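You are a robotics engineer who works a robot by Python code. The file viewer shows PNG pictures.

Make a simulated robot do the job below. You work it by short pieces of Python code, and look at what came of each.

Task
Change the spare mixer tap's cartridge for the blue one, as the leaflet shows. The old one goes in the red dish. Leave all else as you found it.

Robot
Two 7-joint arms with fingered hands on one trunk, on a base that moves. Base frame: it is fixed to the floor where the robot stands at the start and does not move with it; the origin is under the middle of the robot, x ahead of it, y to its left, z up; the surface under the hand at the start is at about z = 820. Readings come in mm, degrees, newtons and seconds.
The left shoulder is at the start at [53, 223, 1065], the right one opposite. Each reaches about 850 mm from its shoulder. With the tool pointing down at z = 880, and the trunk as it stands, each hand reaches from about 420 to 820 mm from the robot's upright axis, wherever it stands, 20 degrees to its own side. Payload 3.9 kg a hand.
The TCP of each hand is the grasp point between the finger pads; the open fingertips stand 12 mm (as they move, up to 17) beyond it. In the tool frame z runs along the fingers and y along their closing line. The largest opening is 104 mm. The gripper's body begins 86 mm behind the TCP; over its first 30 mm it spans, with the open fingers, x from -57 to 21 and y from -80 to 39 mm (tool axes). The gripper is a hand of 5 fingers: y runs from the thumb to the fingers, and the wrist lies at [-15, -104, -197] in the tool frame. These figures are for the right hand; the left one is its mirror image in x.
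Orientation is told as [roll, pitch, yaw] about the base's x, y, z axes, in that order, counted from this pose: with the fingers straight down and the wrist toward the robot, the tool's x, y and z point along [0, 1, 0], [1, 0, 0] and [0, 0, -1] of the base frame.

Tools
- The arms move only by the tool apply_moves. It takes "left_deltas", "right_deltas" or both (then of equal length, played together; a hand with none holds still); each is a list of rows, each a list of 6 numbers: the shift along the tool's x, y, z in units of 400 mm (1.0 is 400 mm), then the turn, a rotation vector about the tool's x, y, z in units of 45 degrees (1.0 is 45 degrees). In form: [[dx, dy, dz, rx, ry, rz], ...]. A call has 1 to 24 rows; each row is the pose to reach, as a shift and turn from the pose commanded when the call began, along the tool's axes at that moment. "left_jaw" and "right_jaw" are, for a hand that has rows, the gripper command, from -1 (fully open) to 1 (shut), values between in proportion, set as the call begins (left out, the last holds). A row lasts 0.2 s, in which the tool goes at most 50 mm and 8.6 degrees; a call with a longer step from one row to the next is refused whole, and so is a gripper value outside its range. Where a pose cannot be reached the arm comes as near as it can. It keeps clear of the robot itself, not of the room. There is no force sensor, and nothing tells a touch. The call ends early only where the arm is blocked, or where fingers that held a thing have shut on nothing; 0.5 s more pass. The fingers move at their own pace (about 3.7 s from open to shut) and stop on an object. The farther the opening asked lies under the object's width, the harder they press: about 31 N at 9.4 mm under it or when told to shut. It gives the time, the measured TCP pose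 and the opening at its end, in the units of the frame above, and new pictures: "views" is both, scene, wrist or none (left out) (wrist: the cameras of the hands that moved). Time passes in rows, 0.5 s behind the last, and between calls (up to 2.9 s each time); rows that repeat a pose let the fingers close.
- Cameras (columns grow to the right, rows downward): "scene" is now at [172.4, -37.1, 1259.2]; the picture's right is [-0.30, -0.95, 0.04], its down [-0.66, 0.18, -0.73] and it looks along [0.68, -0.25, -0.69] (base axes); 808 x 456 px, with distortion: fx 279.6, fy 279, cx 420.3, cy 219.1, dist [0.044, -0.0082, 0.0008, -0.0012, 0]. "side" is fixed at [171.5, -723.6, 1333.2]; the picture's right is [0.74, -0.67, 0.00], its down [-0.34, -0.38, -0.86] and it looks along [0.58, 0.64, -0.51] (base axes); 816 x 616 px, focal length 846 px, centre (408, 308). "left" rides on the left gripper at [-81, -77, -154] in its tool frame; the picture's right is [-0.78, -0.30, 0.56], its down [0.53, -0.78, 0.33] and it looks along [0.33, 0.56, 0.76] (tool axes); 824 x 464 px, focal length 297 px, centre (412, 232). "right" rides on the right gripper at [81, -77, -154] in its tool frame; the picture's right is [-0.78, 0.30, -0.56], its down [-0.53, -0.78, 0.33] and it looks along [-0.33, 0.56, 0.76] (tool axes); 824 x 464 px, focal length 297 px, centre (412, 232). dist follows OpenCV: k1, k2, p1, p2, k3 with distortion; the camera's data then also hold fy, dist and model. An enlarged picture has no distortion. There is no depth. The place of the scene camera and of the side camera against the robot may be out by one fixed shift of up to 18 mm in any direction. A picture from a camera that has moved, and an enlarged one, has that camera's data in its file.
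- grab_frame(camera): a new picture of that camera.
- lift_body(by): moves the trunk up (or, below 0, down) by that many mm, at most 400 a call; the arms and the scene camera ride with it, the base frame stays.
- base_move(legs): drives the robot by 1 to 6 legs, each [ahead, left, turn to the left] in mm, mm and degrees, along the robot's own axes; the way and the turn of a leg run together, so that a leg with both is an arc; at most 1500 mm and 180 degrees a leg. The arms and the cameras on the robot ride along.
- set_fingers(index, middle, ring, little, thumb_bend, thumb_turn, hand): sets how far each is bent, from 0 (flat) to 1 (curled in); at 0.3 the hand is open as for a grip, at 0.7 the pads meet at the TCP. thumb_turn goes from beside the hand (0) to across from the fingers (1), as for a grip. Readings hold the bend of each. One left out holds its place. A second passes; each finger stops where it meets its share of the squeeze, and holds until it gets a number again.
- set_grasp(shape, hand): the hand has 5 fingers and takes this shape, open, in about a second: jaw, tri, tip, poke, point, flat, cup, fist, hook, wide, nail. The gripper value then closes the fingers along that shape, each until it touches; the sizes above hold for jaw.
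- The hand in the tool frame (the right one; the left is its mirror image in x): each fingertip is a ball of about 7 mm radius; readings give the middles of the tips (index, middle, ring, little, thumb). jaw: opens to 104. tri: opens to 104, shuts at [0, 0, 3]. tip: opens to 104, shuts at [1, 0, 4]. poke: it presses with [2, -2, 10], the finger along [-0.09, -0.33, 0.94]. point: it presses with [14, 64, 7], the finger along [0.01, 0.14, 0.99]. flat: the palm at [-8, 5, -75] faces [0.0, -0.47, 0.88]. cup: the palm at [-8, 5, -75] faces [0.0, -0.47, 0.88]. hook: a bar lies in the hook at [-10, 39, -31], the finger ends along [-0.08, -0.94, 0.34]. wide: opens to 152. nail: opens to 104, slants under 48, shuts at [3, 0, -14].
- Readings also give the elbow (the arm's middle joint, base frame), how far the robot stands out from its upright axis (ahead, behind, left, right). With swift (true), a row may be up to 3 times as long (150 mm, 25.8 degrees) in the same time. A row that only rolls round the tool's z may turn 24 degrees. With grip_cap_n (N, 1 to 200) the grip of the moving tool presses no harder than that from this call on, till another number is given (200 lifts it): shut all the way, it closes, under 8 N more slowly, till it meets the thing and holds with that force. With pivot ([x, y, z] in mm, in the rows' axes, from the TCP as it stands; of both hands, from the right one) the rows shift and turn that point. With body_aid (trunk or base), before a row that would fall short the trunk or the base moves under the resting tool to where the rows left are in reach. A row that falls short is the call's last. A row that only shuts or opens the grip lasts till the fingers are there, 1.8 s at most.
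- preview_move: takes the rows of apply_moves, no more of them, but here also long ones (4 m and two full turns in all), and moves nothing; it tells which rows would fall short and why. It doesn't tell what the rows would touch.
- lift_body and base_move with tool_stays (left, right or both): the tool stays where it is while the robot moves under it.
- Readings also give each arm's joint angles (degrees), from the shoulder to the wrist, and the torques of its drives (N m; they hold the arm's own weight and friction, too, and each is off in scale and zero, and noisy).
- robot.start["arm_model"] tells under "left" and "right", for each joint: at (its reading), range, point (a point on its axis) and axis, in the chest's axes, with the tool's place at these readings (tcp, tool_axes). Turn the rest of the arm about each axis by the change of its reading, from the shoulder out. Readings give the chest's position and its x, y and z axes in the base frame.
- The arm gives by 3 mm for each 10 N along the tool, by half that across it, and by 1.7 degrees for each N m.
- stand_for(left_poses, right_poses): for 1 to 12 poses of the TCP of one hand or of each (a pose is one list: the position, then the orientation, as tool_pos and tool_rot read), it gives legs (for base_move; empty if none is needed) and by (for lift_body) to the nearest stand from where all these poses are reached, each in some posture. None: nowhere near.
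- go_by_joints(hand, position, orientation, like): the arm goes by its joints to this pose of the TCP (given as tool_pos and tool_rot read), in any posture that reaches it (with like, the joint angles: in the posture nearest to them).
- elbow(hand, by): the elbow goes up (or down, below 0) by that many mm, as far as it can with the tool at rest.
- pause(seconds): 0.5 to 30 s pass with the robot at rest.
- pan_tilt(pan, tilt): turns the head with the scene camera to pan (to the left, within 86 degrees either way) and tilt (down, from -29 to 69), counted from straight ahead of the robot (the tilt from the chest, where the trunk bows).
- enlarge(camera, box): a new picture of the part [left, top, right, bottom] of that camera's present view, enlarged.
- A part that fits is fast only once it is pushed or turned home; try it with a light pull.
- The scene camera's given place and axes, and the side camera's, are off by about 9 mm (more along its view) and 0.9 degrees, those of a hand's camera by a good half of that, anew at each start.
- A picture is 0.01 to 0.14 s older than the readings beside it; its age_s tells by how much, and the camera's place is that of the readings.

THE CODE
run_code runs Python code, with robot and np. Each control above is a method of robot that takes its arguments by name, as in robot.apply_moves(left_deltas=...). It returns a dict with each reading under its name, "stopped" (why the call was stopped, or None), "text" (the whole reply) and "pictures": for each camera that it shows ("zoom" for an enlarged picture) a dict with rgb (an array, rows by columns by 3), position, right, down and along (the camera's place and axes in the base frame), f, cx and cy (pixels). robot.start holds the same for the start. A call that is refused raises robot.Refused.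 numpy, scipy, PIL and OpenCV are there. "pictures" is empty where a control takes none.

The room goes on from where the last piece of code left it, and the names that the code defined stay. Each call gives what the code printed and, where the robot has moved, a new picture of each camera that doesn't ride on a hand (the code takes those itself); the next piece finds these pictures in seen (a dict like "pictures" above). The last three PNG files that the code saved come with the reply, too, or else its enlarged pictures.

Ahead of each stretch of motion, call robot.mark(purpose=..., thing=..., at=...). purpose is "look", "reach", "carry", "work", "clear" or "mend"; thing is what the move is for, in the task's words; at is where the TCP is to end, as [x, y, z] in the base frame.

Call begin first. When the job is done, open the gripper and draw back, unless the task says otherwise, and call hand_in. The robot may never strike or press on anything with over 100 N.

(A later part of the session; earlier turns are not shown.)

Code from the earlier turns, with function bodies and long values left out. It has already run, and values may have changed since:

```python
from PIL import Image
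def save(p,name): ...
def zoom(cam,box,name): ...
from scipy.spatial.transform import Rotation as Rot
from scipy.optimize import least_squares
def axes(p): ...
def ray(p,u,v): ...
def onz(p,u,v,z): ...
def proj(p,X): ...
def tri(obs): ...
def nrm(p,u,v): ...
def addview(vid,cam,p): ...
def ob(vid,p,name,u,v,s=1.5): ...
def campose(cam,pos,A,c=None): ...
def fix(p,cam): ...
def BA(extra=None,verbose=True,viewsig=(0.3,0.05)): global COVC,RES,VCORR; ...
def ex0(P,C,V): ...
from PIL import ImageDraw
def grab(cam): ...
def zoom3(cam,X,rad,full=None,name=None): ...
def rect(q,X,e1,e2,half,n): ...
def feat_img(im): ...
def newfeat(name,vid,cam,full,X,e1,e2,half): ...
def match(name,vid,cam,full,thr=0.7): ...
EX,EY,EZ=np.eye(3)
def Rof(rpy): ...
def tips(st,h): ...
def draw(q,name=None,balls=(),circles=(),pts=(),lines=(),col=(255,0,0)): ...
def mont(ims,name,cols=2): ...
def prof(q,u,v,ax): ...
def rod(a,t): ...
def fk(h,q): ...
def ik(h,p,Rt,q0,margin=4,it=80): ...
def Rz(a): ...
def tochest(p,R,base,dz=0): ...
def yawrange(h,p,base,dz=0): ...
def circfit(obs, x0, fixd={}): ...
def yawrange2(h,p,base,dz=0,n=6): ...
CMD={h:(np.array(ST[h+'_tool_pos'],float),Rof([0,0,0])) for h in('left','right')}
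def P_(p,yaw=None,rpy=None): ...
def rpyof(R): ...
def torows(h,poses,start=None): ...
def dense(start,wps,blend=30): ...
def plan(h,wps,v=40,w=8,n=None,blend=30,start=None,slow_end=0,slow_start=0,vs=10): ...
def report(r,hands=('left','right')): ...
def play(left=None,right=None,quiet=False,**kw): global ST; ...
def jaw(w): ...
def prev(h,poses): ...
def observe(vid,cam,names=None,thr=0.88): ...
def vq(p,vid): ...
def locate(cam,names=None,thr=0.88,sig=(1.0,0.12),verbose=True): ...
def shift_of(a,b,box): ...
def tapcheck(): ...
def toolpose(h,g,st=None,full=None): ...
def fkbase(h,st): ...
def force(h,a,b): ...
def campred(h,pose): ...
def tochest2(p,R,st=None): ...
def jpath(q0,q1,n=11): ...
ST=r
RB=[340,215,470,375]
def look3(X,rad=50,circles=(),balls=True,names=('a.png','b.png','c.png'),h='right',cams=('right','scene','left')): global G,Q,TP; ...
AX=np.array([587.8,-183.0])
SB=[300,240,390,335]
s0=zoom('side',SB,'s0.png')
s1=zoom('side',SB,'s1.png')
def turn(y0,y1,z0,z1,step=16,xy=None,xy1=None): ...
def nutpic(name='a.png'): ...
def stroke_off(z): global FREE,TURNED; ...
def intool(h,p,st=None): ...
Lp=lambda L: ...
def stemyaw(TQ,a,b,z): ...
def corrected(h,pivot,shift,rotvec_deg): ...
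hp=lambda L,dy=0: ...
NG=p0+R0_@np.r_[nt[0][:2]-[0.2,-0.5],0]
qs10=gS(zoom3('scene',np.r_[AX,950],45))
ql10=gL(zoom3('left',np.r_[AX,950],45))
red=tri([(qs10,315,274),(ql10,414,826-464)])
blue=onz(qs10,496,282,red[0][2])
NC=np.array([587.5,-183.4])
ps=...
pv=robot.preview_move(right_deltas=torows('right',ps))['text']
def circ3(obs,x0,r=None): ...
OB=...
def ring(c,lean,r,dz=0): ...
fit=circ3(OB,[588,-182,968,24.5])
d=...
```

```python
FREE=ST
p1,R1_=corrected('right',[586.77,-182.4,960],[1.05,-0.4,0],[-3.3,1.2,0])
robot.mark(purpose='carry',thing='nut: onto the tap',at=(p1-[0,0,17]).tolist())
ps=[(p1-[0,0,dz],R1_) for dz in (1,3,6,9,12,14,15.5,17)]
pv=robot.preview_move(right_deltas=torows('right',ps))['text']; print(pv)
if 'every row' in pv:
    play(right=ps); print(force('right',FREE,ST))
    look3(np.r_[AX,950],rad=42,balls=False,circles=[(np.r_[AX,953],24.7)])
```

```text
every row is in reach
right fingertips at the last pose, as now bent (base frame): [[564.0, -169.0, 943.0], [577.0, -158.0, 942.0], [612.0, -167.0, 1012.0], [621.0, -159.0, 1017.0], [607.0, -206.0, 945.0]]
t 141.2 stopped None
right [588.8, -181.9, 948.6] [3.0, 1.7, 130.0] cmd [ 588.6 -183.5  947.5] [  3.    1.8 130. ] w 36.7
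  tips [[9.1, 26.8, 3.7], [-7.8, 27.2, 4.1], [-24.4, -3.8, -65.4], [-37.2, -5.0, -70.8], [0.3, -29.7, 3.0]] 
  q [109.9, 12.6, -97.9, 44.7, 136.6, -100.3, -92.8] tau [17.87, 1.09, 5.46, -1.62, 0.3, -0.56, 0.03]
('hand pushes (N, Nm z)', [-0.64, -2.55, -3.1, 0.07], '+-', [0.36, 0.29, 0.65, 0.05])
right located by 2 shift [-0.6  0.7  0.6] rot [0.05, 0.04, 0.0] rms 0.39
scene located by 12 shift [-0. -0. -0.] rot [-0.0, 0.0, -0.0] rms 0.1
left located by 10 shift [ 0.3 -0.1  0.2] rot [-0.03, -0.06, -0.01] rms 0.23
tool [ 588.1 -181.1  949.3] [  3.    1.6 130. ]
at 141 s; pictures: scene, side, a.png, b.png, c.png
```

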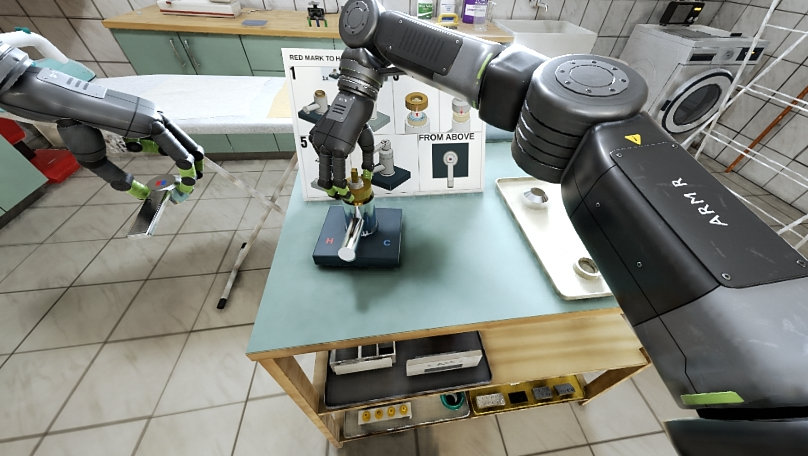

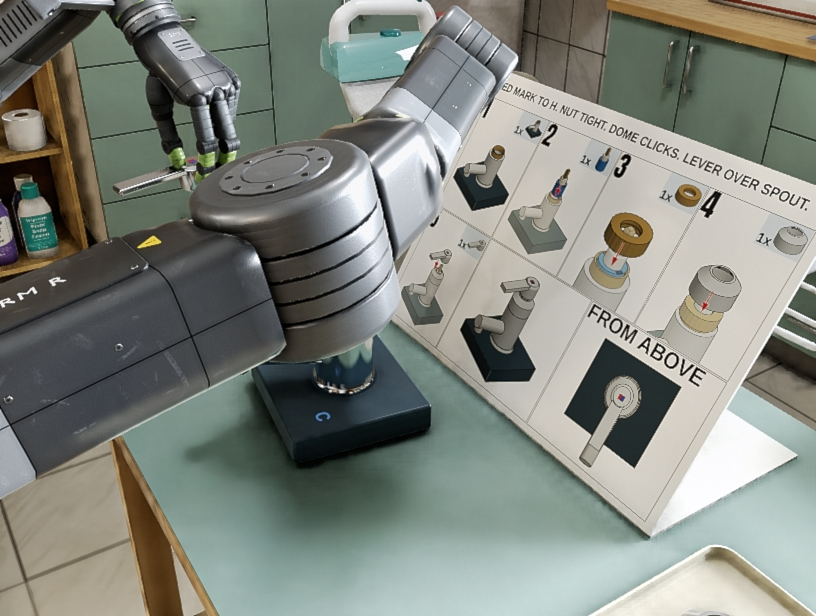

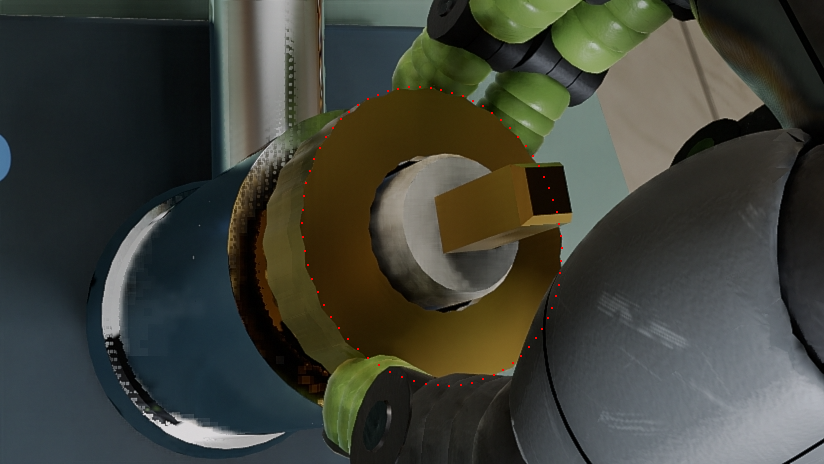

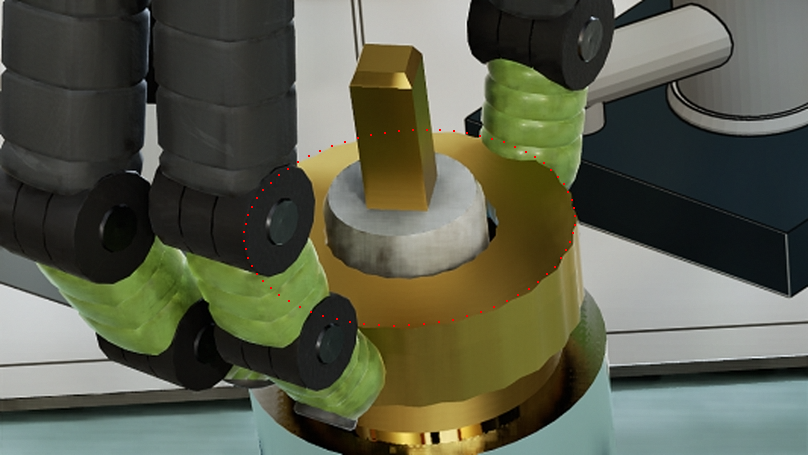

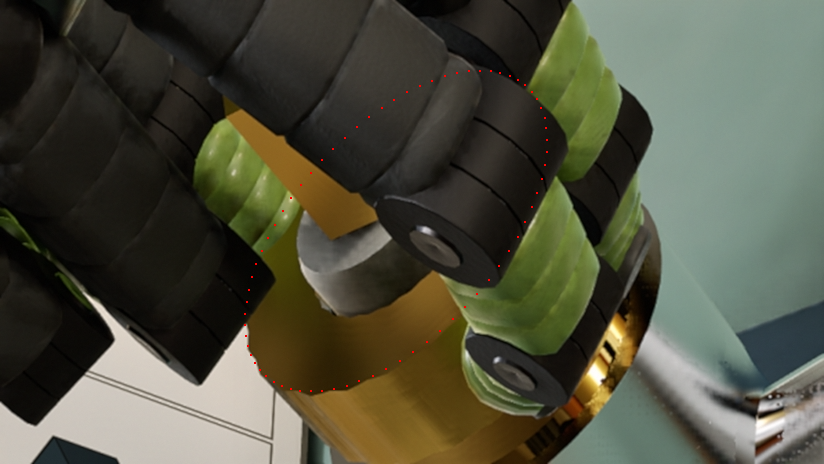

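```python
p0,R0_=CMD['right']; n=24; w=np.ones(n); w[0]=w[-1]=.75; t=np.cumsum(w)/w.sum()
ps=[(p0+(np.array([588.2,-184.2,946.0])-p0)*s,Rz(-200*s)@R0_) for s in t]
robot.mark(purpose='work',thing='nut: screw it tight',at=[588,-183.5,946])
pv=robot.preview_move(right_deltas=torows('right',ps))['text']; print(pv)
if 'every row' in pv:
    play(right=ps); ON=200
    tapcheck(); nutpic(); zoom('right',RB,'b.png'); mont([draw(s0),draw(zoom('side',SB,'s1.png'))],'c.png')
```

```text
right hand would fall short: row 22, 23, 24 (row 22: joint 5, 6 at its end (1 is at the shoulder); short by 2.0 mm and 146.0 degrees; another posture of the arm reaches the last pose; with body_aid the robot looks for a place from which the rows are in reach)
right fingertips at the last pose, as now bent (base frame): [[606.0, -206.0, 942.0], [590.0, -212.0, 941.0], [561.0, -192.0, 1011.0], [549.0, -195.0, 1015.0], [578.0, -157.0, 944.0]]
at 141 s; pictures: scene, side
```

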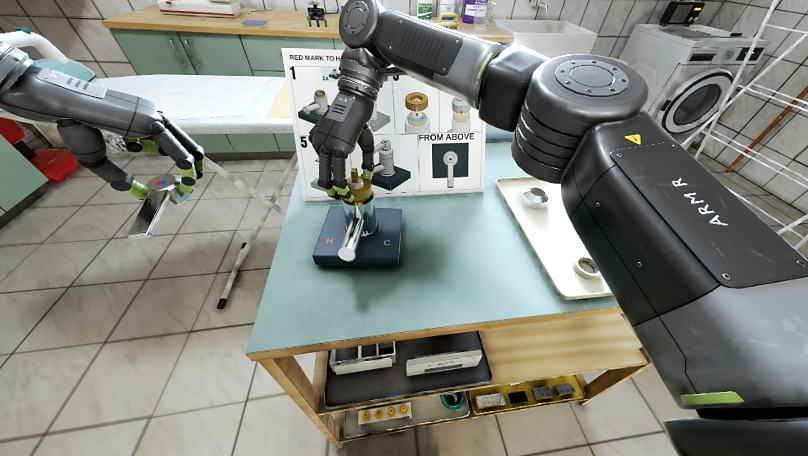

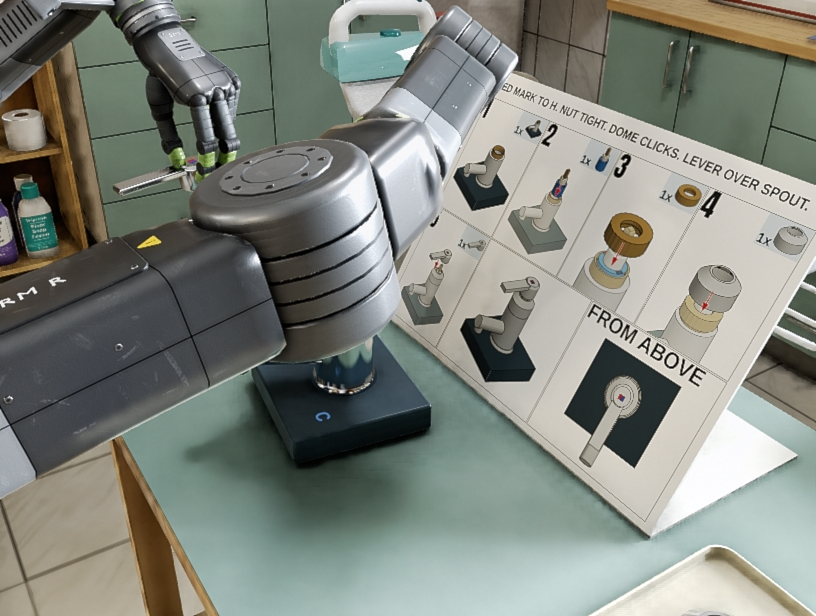

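```python
def torows(h,poses,start=None):
    p0,R0=start or CMD[h]; out=[]; last=np.zeros(3)
    for p,R in poses:
        v=np.degrees(Rot.from_matrix(R0.T@R).as_rotvec()); a=np.linalg.norm(v)
        if a>90:
            v2=v*(a-360)/a
            if np.linalg.norm(v2-last)<np.linalg.norm(v-last): v=v2
        last=v; out.append(np.r_[R0.T@(p-p0)/400,v/45].tolist())
    return out
pv=robot.preview_move(right_deltas=torows('right',ps))['text']; print(pv)
if 'every row' in pv:
    play(right=ps); ON=200
    tapcheck(); nutpic(); zoom('right',RB,'b.png'); mont([draw(s0),draw(zoom('side',SB,'s1.png'))],'c.png')
```

```text
every row is in reach
right fingertips at the last pose, as now bent (base frame): [[606.0, -206.0, 942.0], [590.0, -212.0, 941.0], [561.0, -192.0, 1011.0], [549.0, -195.0, 1015.0], [578.0, -157.0, 944.0]]
t 146.4 stopped None
right [588.0, -183.2, 948.5] [3.4, 1.8, -69.8] cmd [ 588.2 -184.2  946. ] [  3.    1.8 -70. ] w 37.0
  tips [[10.9, 27.2, 4.2], [-9.6, 27.0, 3.8], [-24.4, -3.8, -65.4], [-37.2, -5.0, -70.8], [0.3, -29.7, 3.0]] 
  q [128.9, 6.3, -118.8, 80.6, 97.4, -95.7, 134.7] tau [14.5, 1.88, 5.25, -3.66, -0.29, -0.18, 0.11]
tap check {'Hm': [-0.0, 0.0], 'Cm': [-0.0, -0.1], 'f23': None, 'f22': [-0.1, 0.0], 'f18': None}
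at 146 s; pictures: scene, side, b.png, s1.png, c.png
```

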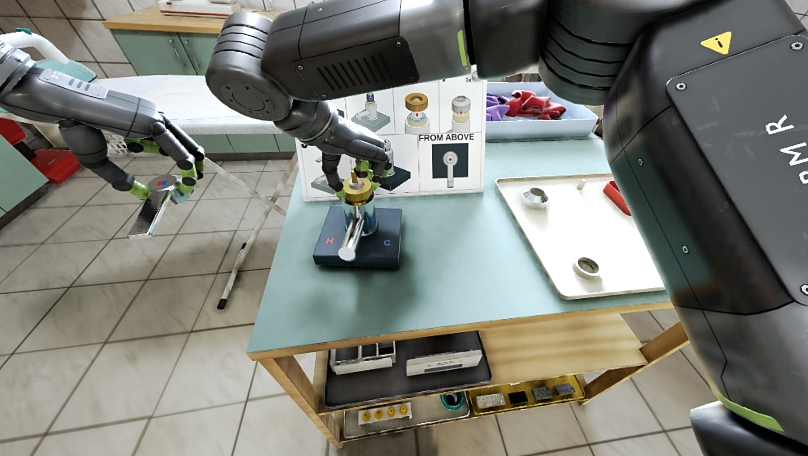

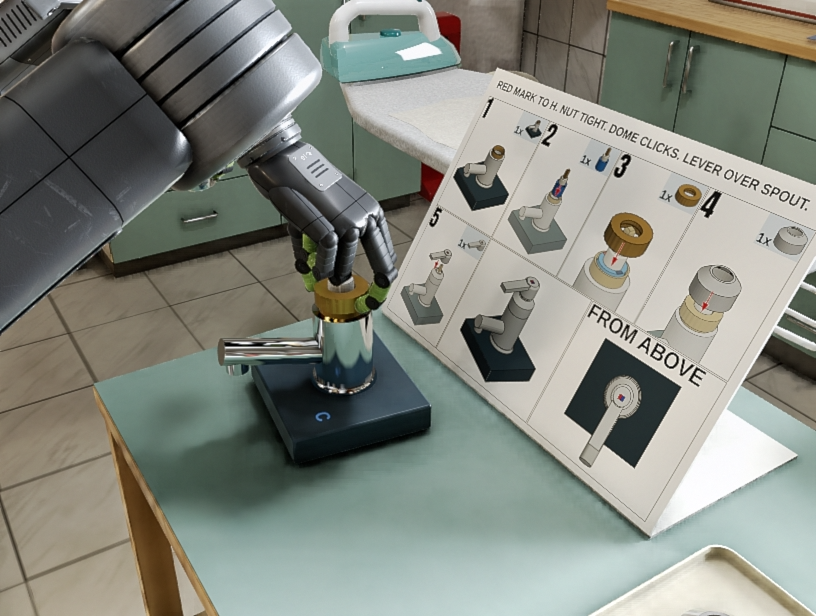

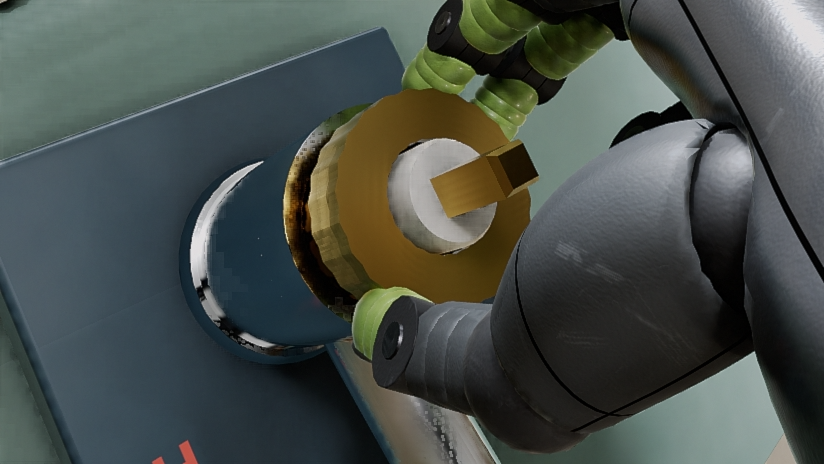

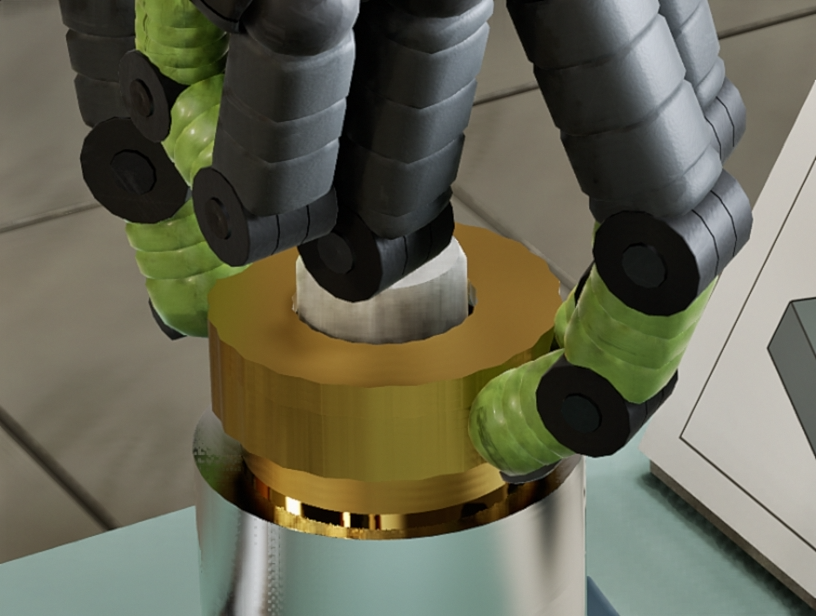

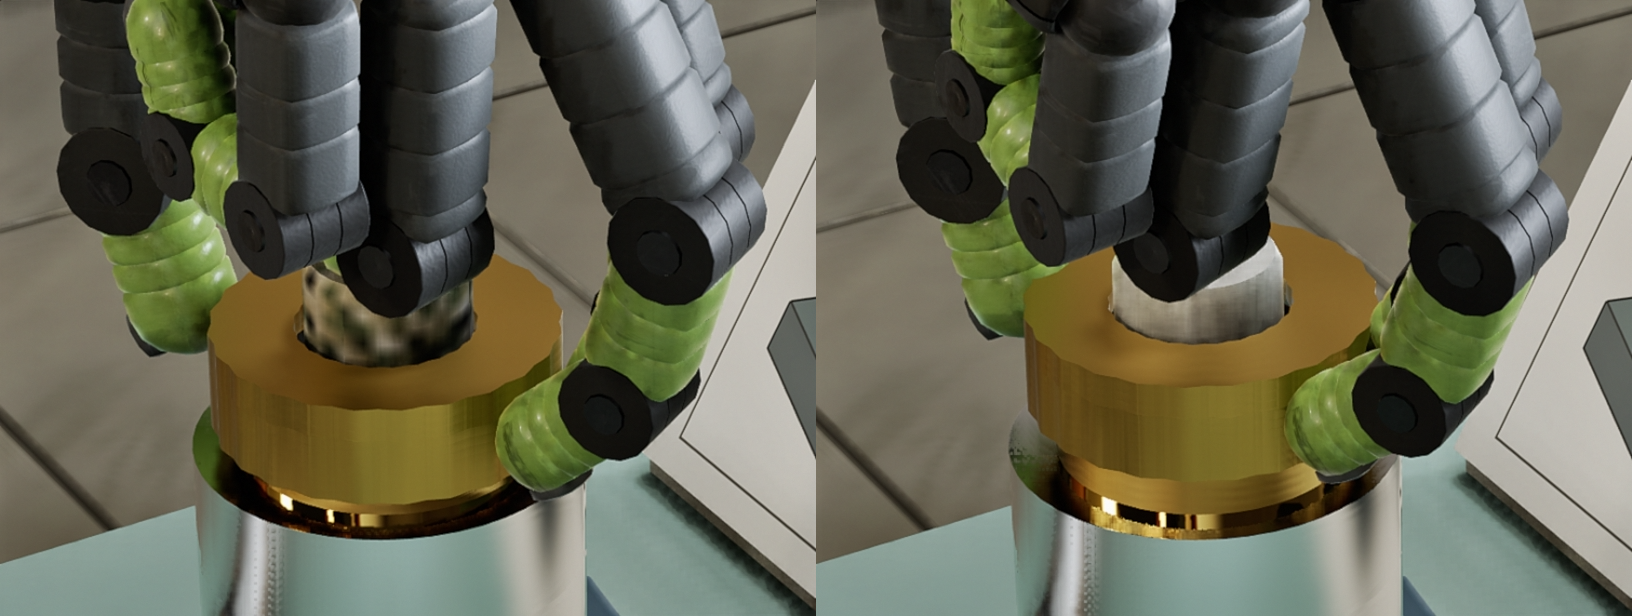

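```python
XA=[587.3,-183.8]; XB=[588.6,-183.4]
def edge_y(p,x0=385,x1=415,y0=365,y1=425):
    a=np.asarray(p['rgb']).astype(float)[y0:y1,x0:x1]; c=(a[...,0]/(a[...,1]+1)).mean(1); g=np.abs(np.convolve(c,[1,1,1,0,-1,-1,-1],'valid')); k=g.argmax(); lo=max(k-3,0); w=g[lo:k+4]; return y0+3+float((np.arange(lo,lo+len(w))*w).sum()/w.sum())
Y0=edge_y(s0)
def back_on(z):
    robot.mark(purpose='work',thing='nut: screw it tight',at=[588,-183.5,z])
    p,R=CMD['right']; y=rpyof(R)[2]; pre=[CMD['right']]
    if np.abs(rpyof(R)[:2]).max()>0.1: y+=6; pre.append(P_(np.r_[XB,z],y)); p=pre[-1][0]
    play(right=pre+turn(y,130,p[2],z,step=21,xy=p[:2],xy1=XA),right_jaw=jaw(60),grip_cap_n=40,quiet=True)
def stroke_on(z):
    global ON,FREE,s1
    back_on(z)
    if ST['stopped']: return False
    play(right=[CMD['right']]+turn(130,-80,z,z-1.8,step=17,xy=XA,xy1=XB),right_jaw=1); ON+=210
    s1=zoom('side',SB,'s1.png'); print(ON,'above tight',round((Y0-edge_y(s1))/6.2,2)); tapcheck(); return not ST['stopped']
print((Y0-edge_y(zoom('side',SB,'s1.png')))/6.2)
if stroke_on(947.7): stroke_on(946.8)
zoom('right',RB,'b.png'); mont([draw(s0),draw(s1)],'c.png')
```

```text
3.8335598494791983
t 154.8 stopped None
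right [587.7, -183.8, 946.0] [0.1, 0.1, -80.1] cmd [ 588.6 -183.4  945.9] [  0.   0. -80.] w 36.0
  tips [[10.0, 25.9, 4.4], [-10.5, 27.5, 3.5], [-24.5, -4.8, -65.9], [-36.7, -5.1, -71.1], [0.1, -29.8, 2.2]] 
  q [124.1, 2.7, -115.5, 70.8, 98.2, -105.9, 137.9] tau [17.6, 1.54, 6.69, -3.11, -0.33, -0.44, 0.01]
410 above tight 2.88
tap check {'Hm': [0.0, 0.0], 'Cm': [0.0, -0.0], 'f23': None, 'f22': [0.0, 0.0], 'f18': None}
t 163.2 stopped None
right [589.7, -183.4, 944.9] [-0.1, 0.1, -80.5] cmd [ 588.6 -183.4  945. ] [  0.   0. -80.] w 35.6
  tips [[8.9, 26.3, 3.4], [-8.5, 27.2, 3.9], [-24.8, -3.9, -66.5], [-37.7, -6.3, -71.4], [1.0, -29.2, 3.7]] 
  q [124.3, 2.3, -116.5, 70.4, 99.1, -105.4, 137.9] tau [17.85, 1.3, 6.87, -3.05, 0.28, -1.02, 0.0]
620 above tight 1.95
tap check {'Hm': [0.0, 0.0], 'Cm': [0.1, -0.0], 'f23': None, 'f22': [0.1, -0.1], 'f18': None}
at 163 s; pictures: scene, side, s1.png, b.png, c.png
```

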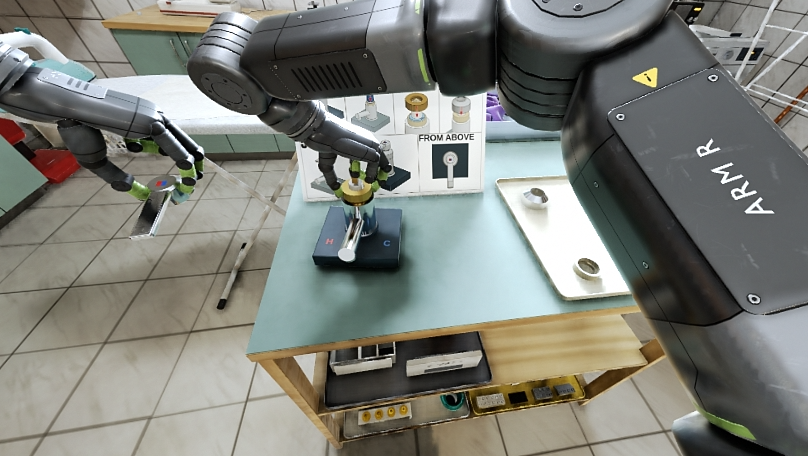

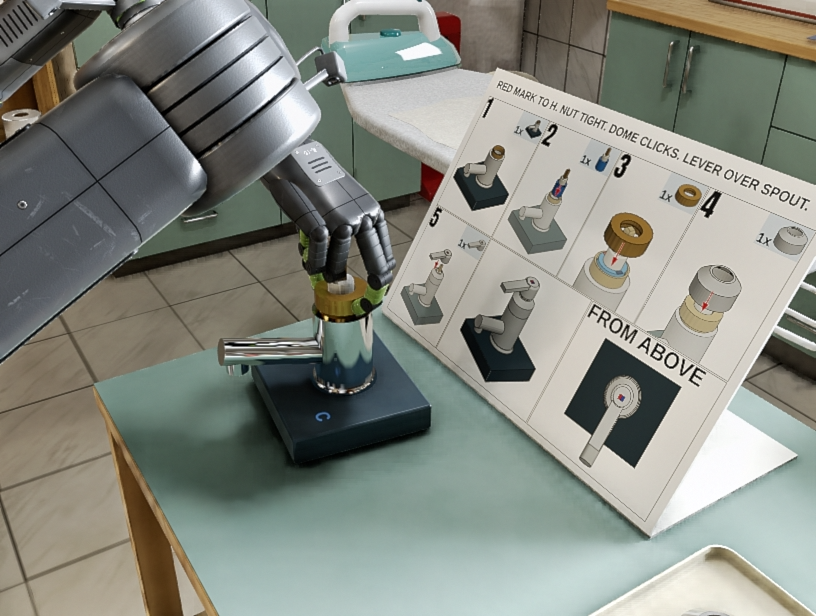

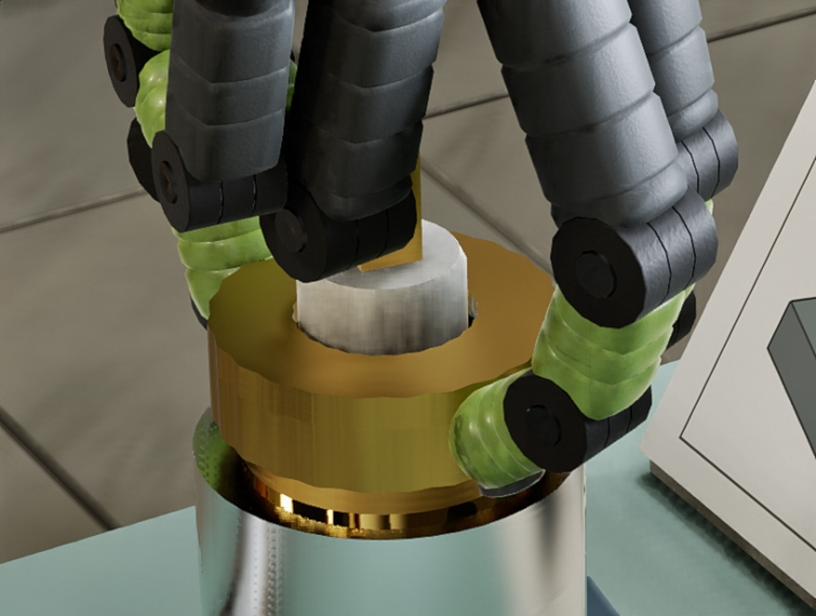

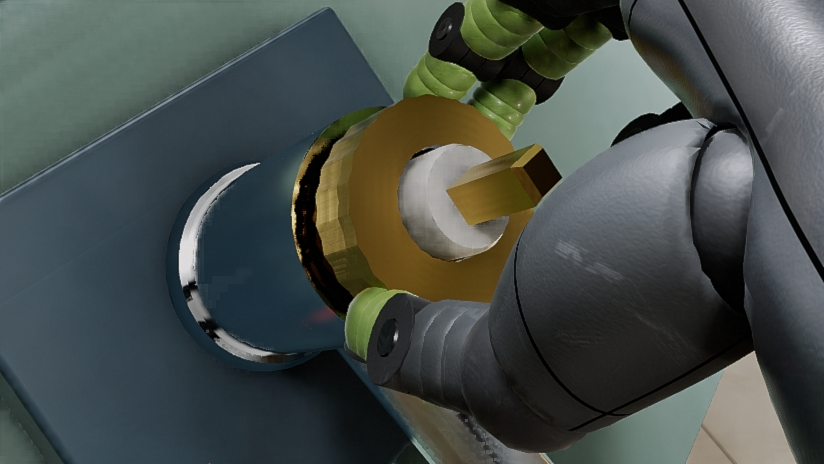

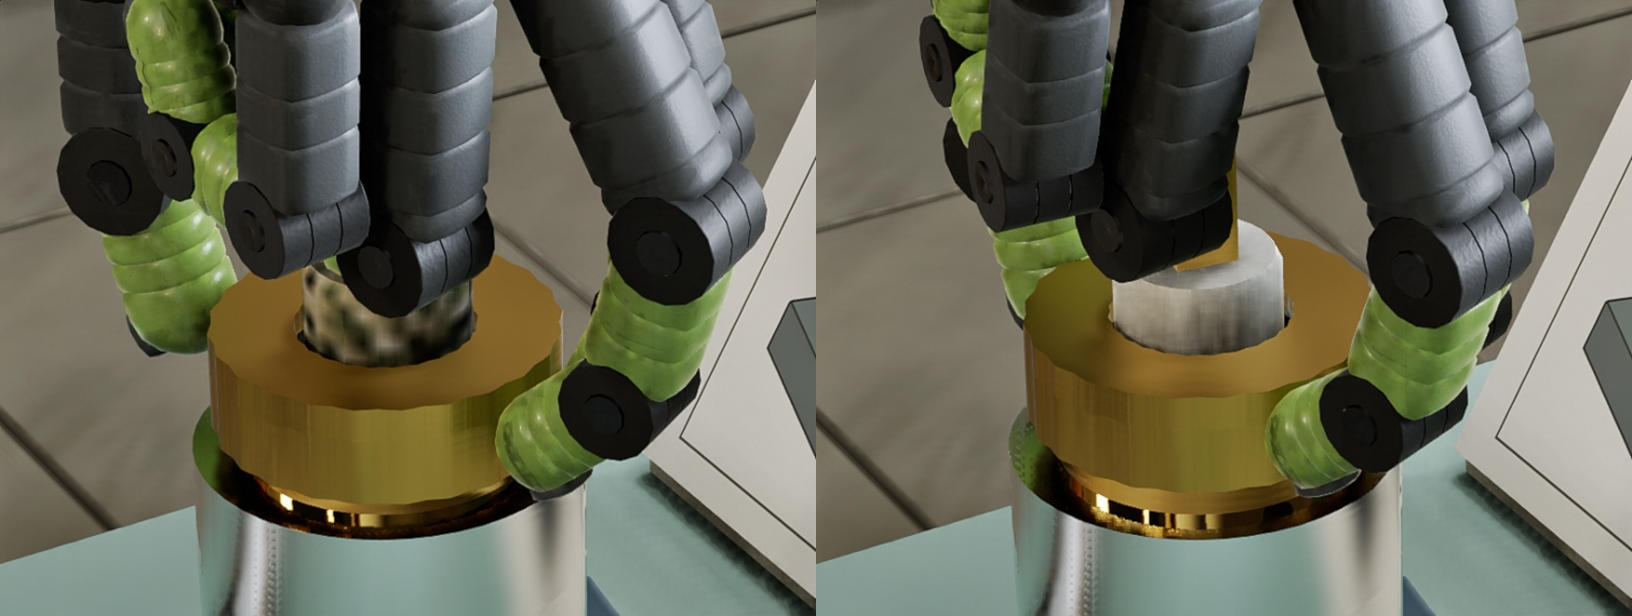

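```python
back_on(945.9)
if not ST['stopped']:
    play(right=[CMD['right']]+turn(130,-90,945.9,944.1,step=17,xy=XA,xy1=XB),right_jaw=1); ON+=220
    s1=zoom('side',SB,'s1.png'); print(ON,'above tight',round((Y0-edge_y(s1))/6.2,2)); tapcheck(); REF90=ST
    if not ST['stopped']:
        back_on(945.0)
        play(right=[CMD['right']]+turn(130,-55,945.0,943.5,step=16,xy=XA,xy1=[588.4,-183.4]),right_jaw=1); ON+=185
        s1=zoom('side',SB,'s1.png'); print(ON,'above tight',round((Y0-edge_y(s1))/6.2,2)); tapcheck()
nA=zoom('right',RB,'b.png'); mont([draw(s0),draw(s1)],'c.png')
```

```text
t 171.4 stopped None
right [587.9, -183.6, 944.7] [0.3, 0.0, -90.3] cmd [ 588.6 -183.4  944.1] [  0.   0. -90.] w 35.9
  tips [[8.6, 27.4, 3.9], [-9.8, 26.4, 4.1], [-24.3, -5.4, -65.6], [-37.1, -6.4, -70.8], [1.3, -29.2, 3.0]] 
  q [122.1, 0.5, -115.3, 64.4, 101.0, -110.1, 144.0] tau [16.51, 1.94, 5.34, -3.09, -0.06, -0.66, -0.05]
840 above tight 1.03
tap check {'Hm': [-0.0, 0.1], 'Cm': [-0.0, 0.0], 'f23': None, 'f22': [-0.0, 0.1], 'f18': None}
t 179.8 stopped None
right [587.6, -183.4, 944.4] [0.1, 0.1, -55.0] cmd [ 588.4 -183.4  943.5] [  0.   0. -55.] w 36.1
  tips [[9.9, 27.0, 4.1], [-9.8, 27.0, 2.6], [-25.8, -5.0, -65.8], [-37.4, -4.3, -71.4], [1.4, -28.5, 2.8]] 
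  q [124.9, 10.3, -111.9, 85.2, 86.7, -97.2, 123.1] tau [16.87, 1.36, 7.1, -3.32, -0.42, -0.59, 0.05]
1025 above tight 0.2
tap check {'Hm': [0.1, 0.1], 'Cm': [0.1, 0.0], 'f23': None, 'f22': [0.1, 0.0], 'f18': None}
at 180 s; pictures: scene, side, s1.png, b.png, c.png
```

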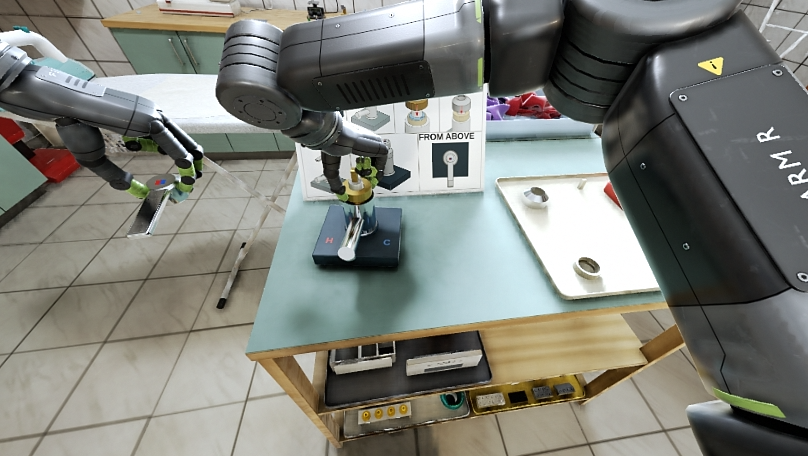

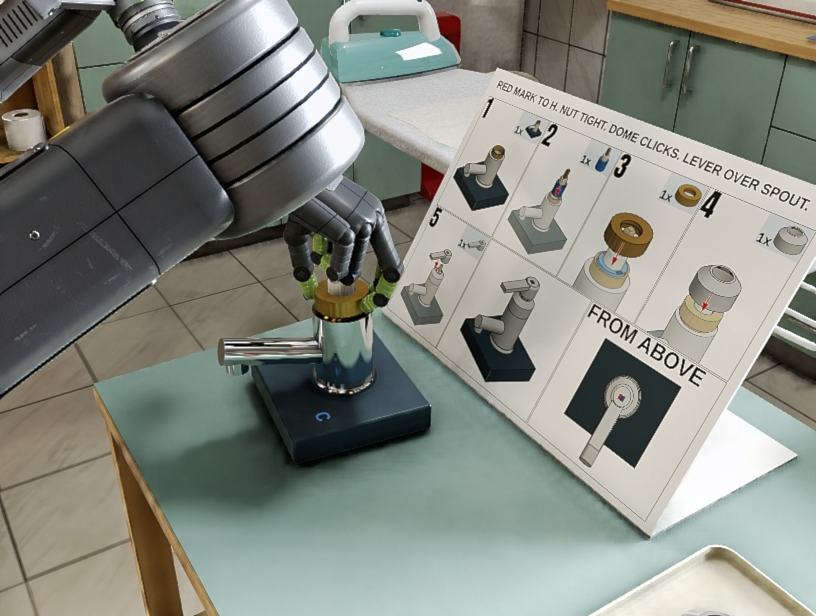

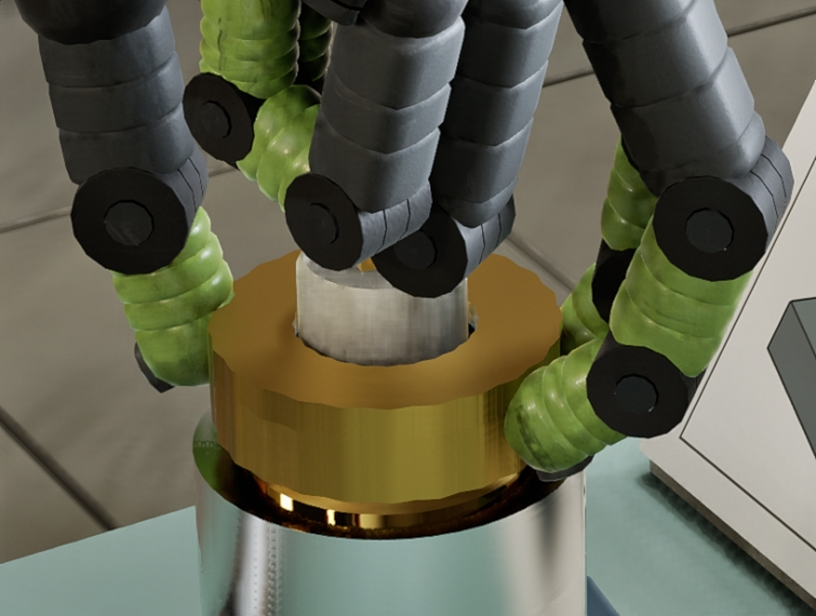

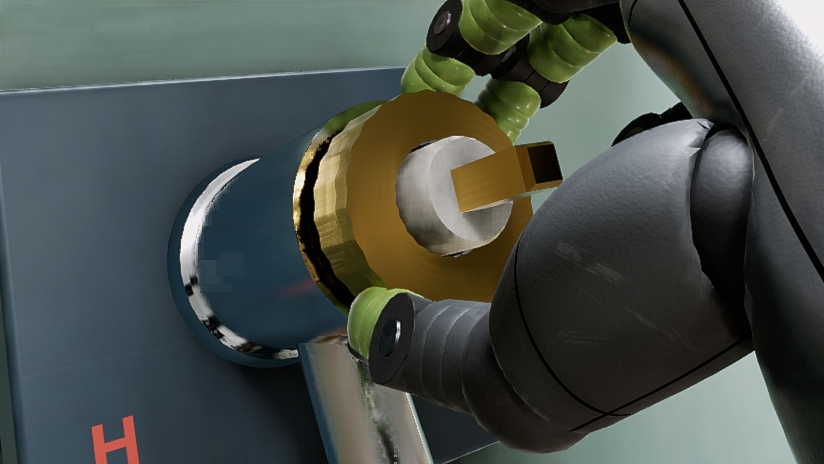

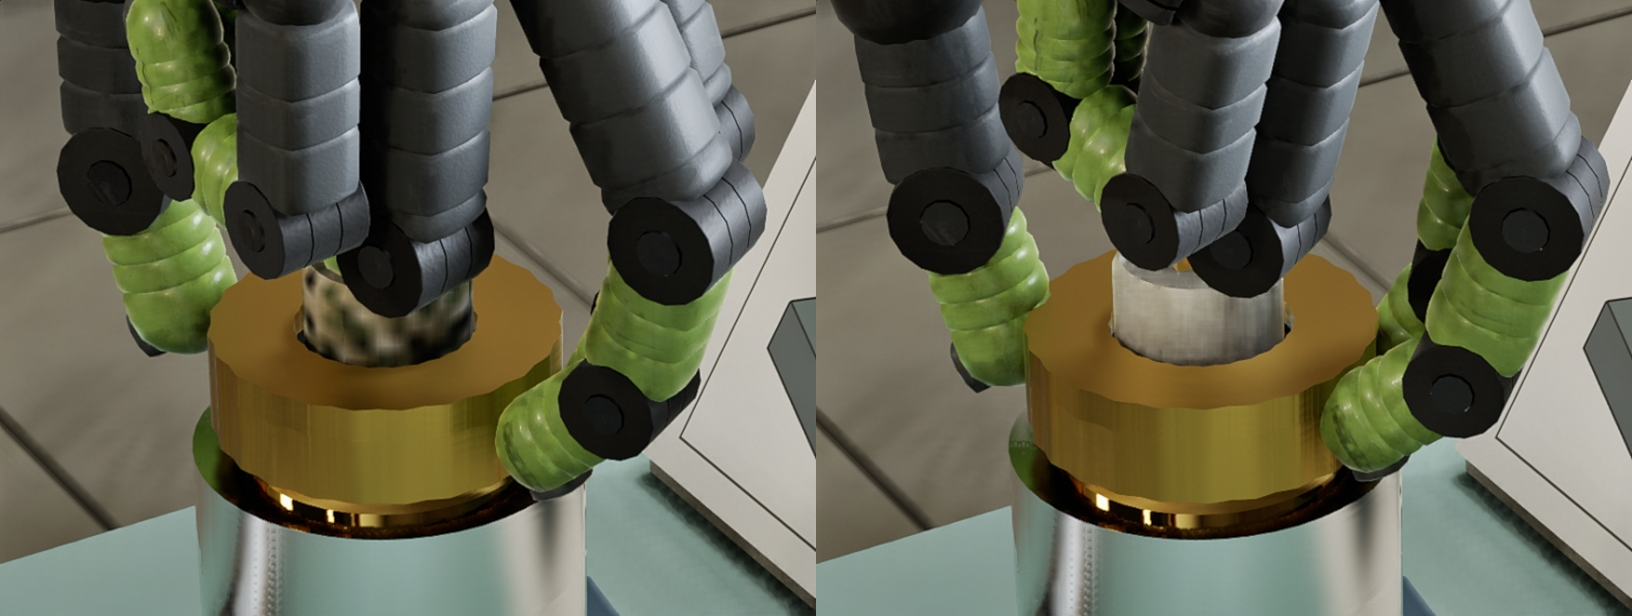

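```python
XM=[587.9,-183.2]
robot.mark(purpose='work',thing='nut: screw it tight',at=[588,-183.2,944])
play(right=[CMD['right']]+turn(-55,35,943.5,944.2,step=20,xy=[588.4,-183.4],xy1=XM),right_jaw=jaw(60),quiet=True); FREE=ST
def state(tag):
    f=force('right',FREE,ST); print(tag,'yaw',ST['right_tool_rot'],'F',f[1],'tau',ST['right_joint torques'][4:],ST['right_gripper_width']); return f[1][3]
play(right=[CMD['right']]+turn(35,-10,944.2,943.8,step=10,xy=XM),right_jaw=1,quiet=True); ON+=45
m=state(-10); y=-10; ims=[draw(zoom('right',RB,'s1.png')).crop((270,40,600,380))]
while abs(m)<0.3 and y>-34 and not ST['stopped']:
    play(right=turn(y,y-12,943.8,943.8,step=6,xy=XM),quiet=True); y-=12; ON+=12; m=state(y); ims.append(draw(zoom('right',RB,'s1.png')).crop((270,40,600,380)))
tapcheck(); s1=zoom('side',SB,'s1.png'); print(ON,'above tight',round((Y0-edge_y(s1))/6.2,2))
nutpic('a.png'); mont([i.resize((660,680)) for i in ims],'b.png',cols=2); mont([draw(s0),draw(s1)],'c.png')
```

```text
-10 yaw [0.2, 0.0, -10.0] F [0.01, -5.4, -0.11, -0.09] tau [-0.47, -0.67, 0.02] 35.3
-22 yaw [0.2, -0.2, -22.0] F [0.07, -4.56, -0.86, -0.14] tau [-0.36, -0.5, 0.11] 35.2
-34 yaw [0.1, -0.2, -33.5] F [-1.27, -5.12, 1.99, -0.23] tau [-0.37, -0.76, 0.15] 35.4
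tap check {'Hm': [0.1, 0.1], 'Cm': [0.1, 0.0], 'f23': [-0.0, 0.0], 'f22': [0.1, 0.0], 'f18': None}
1094 above tight -0.02
at 187 s; pictures: scene, side, a.png, b.png, c.png
```

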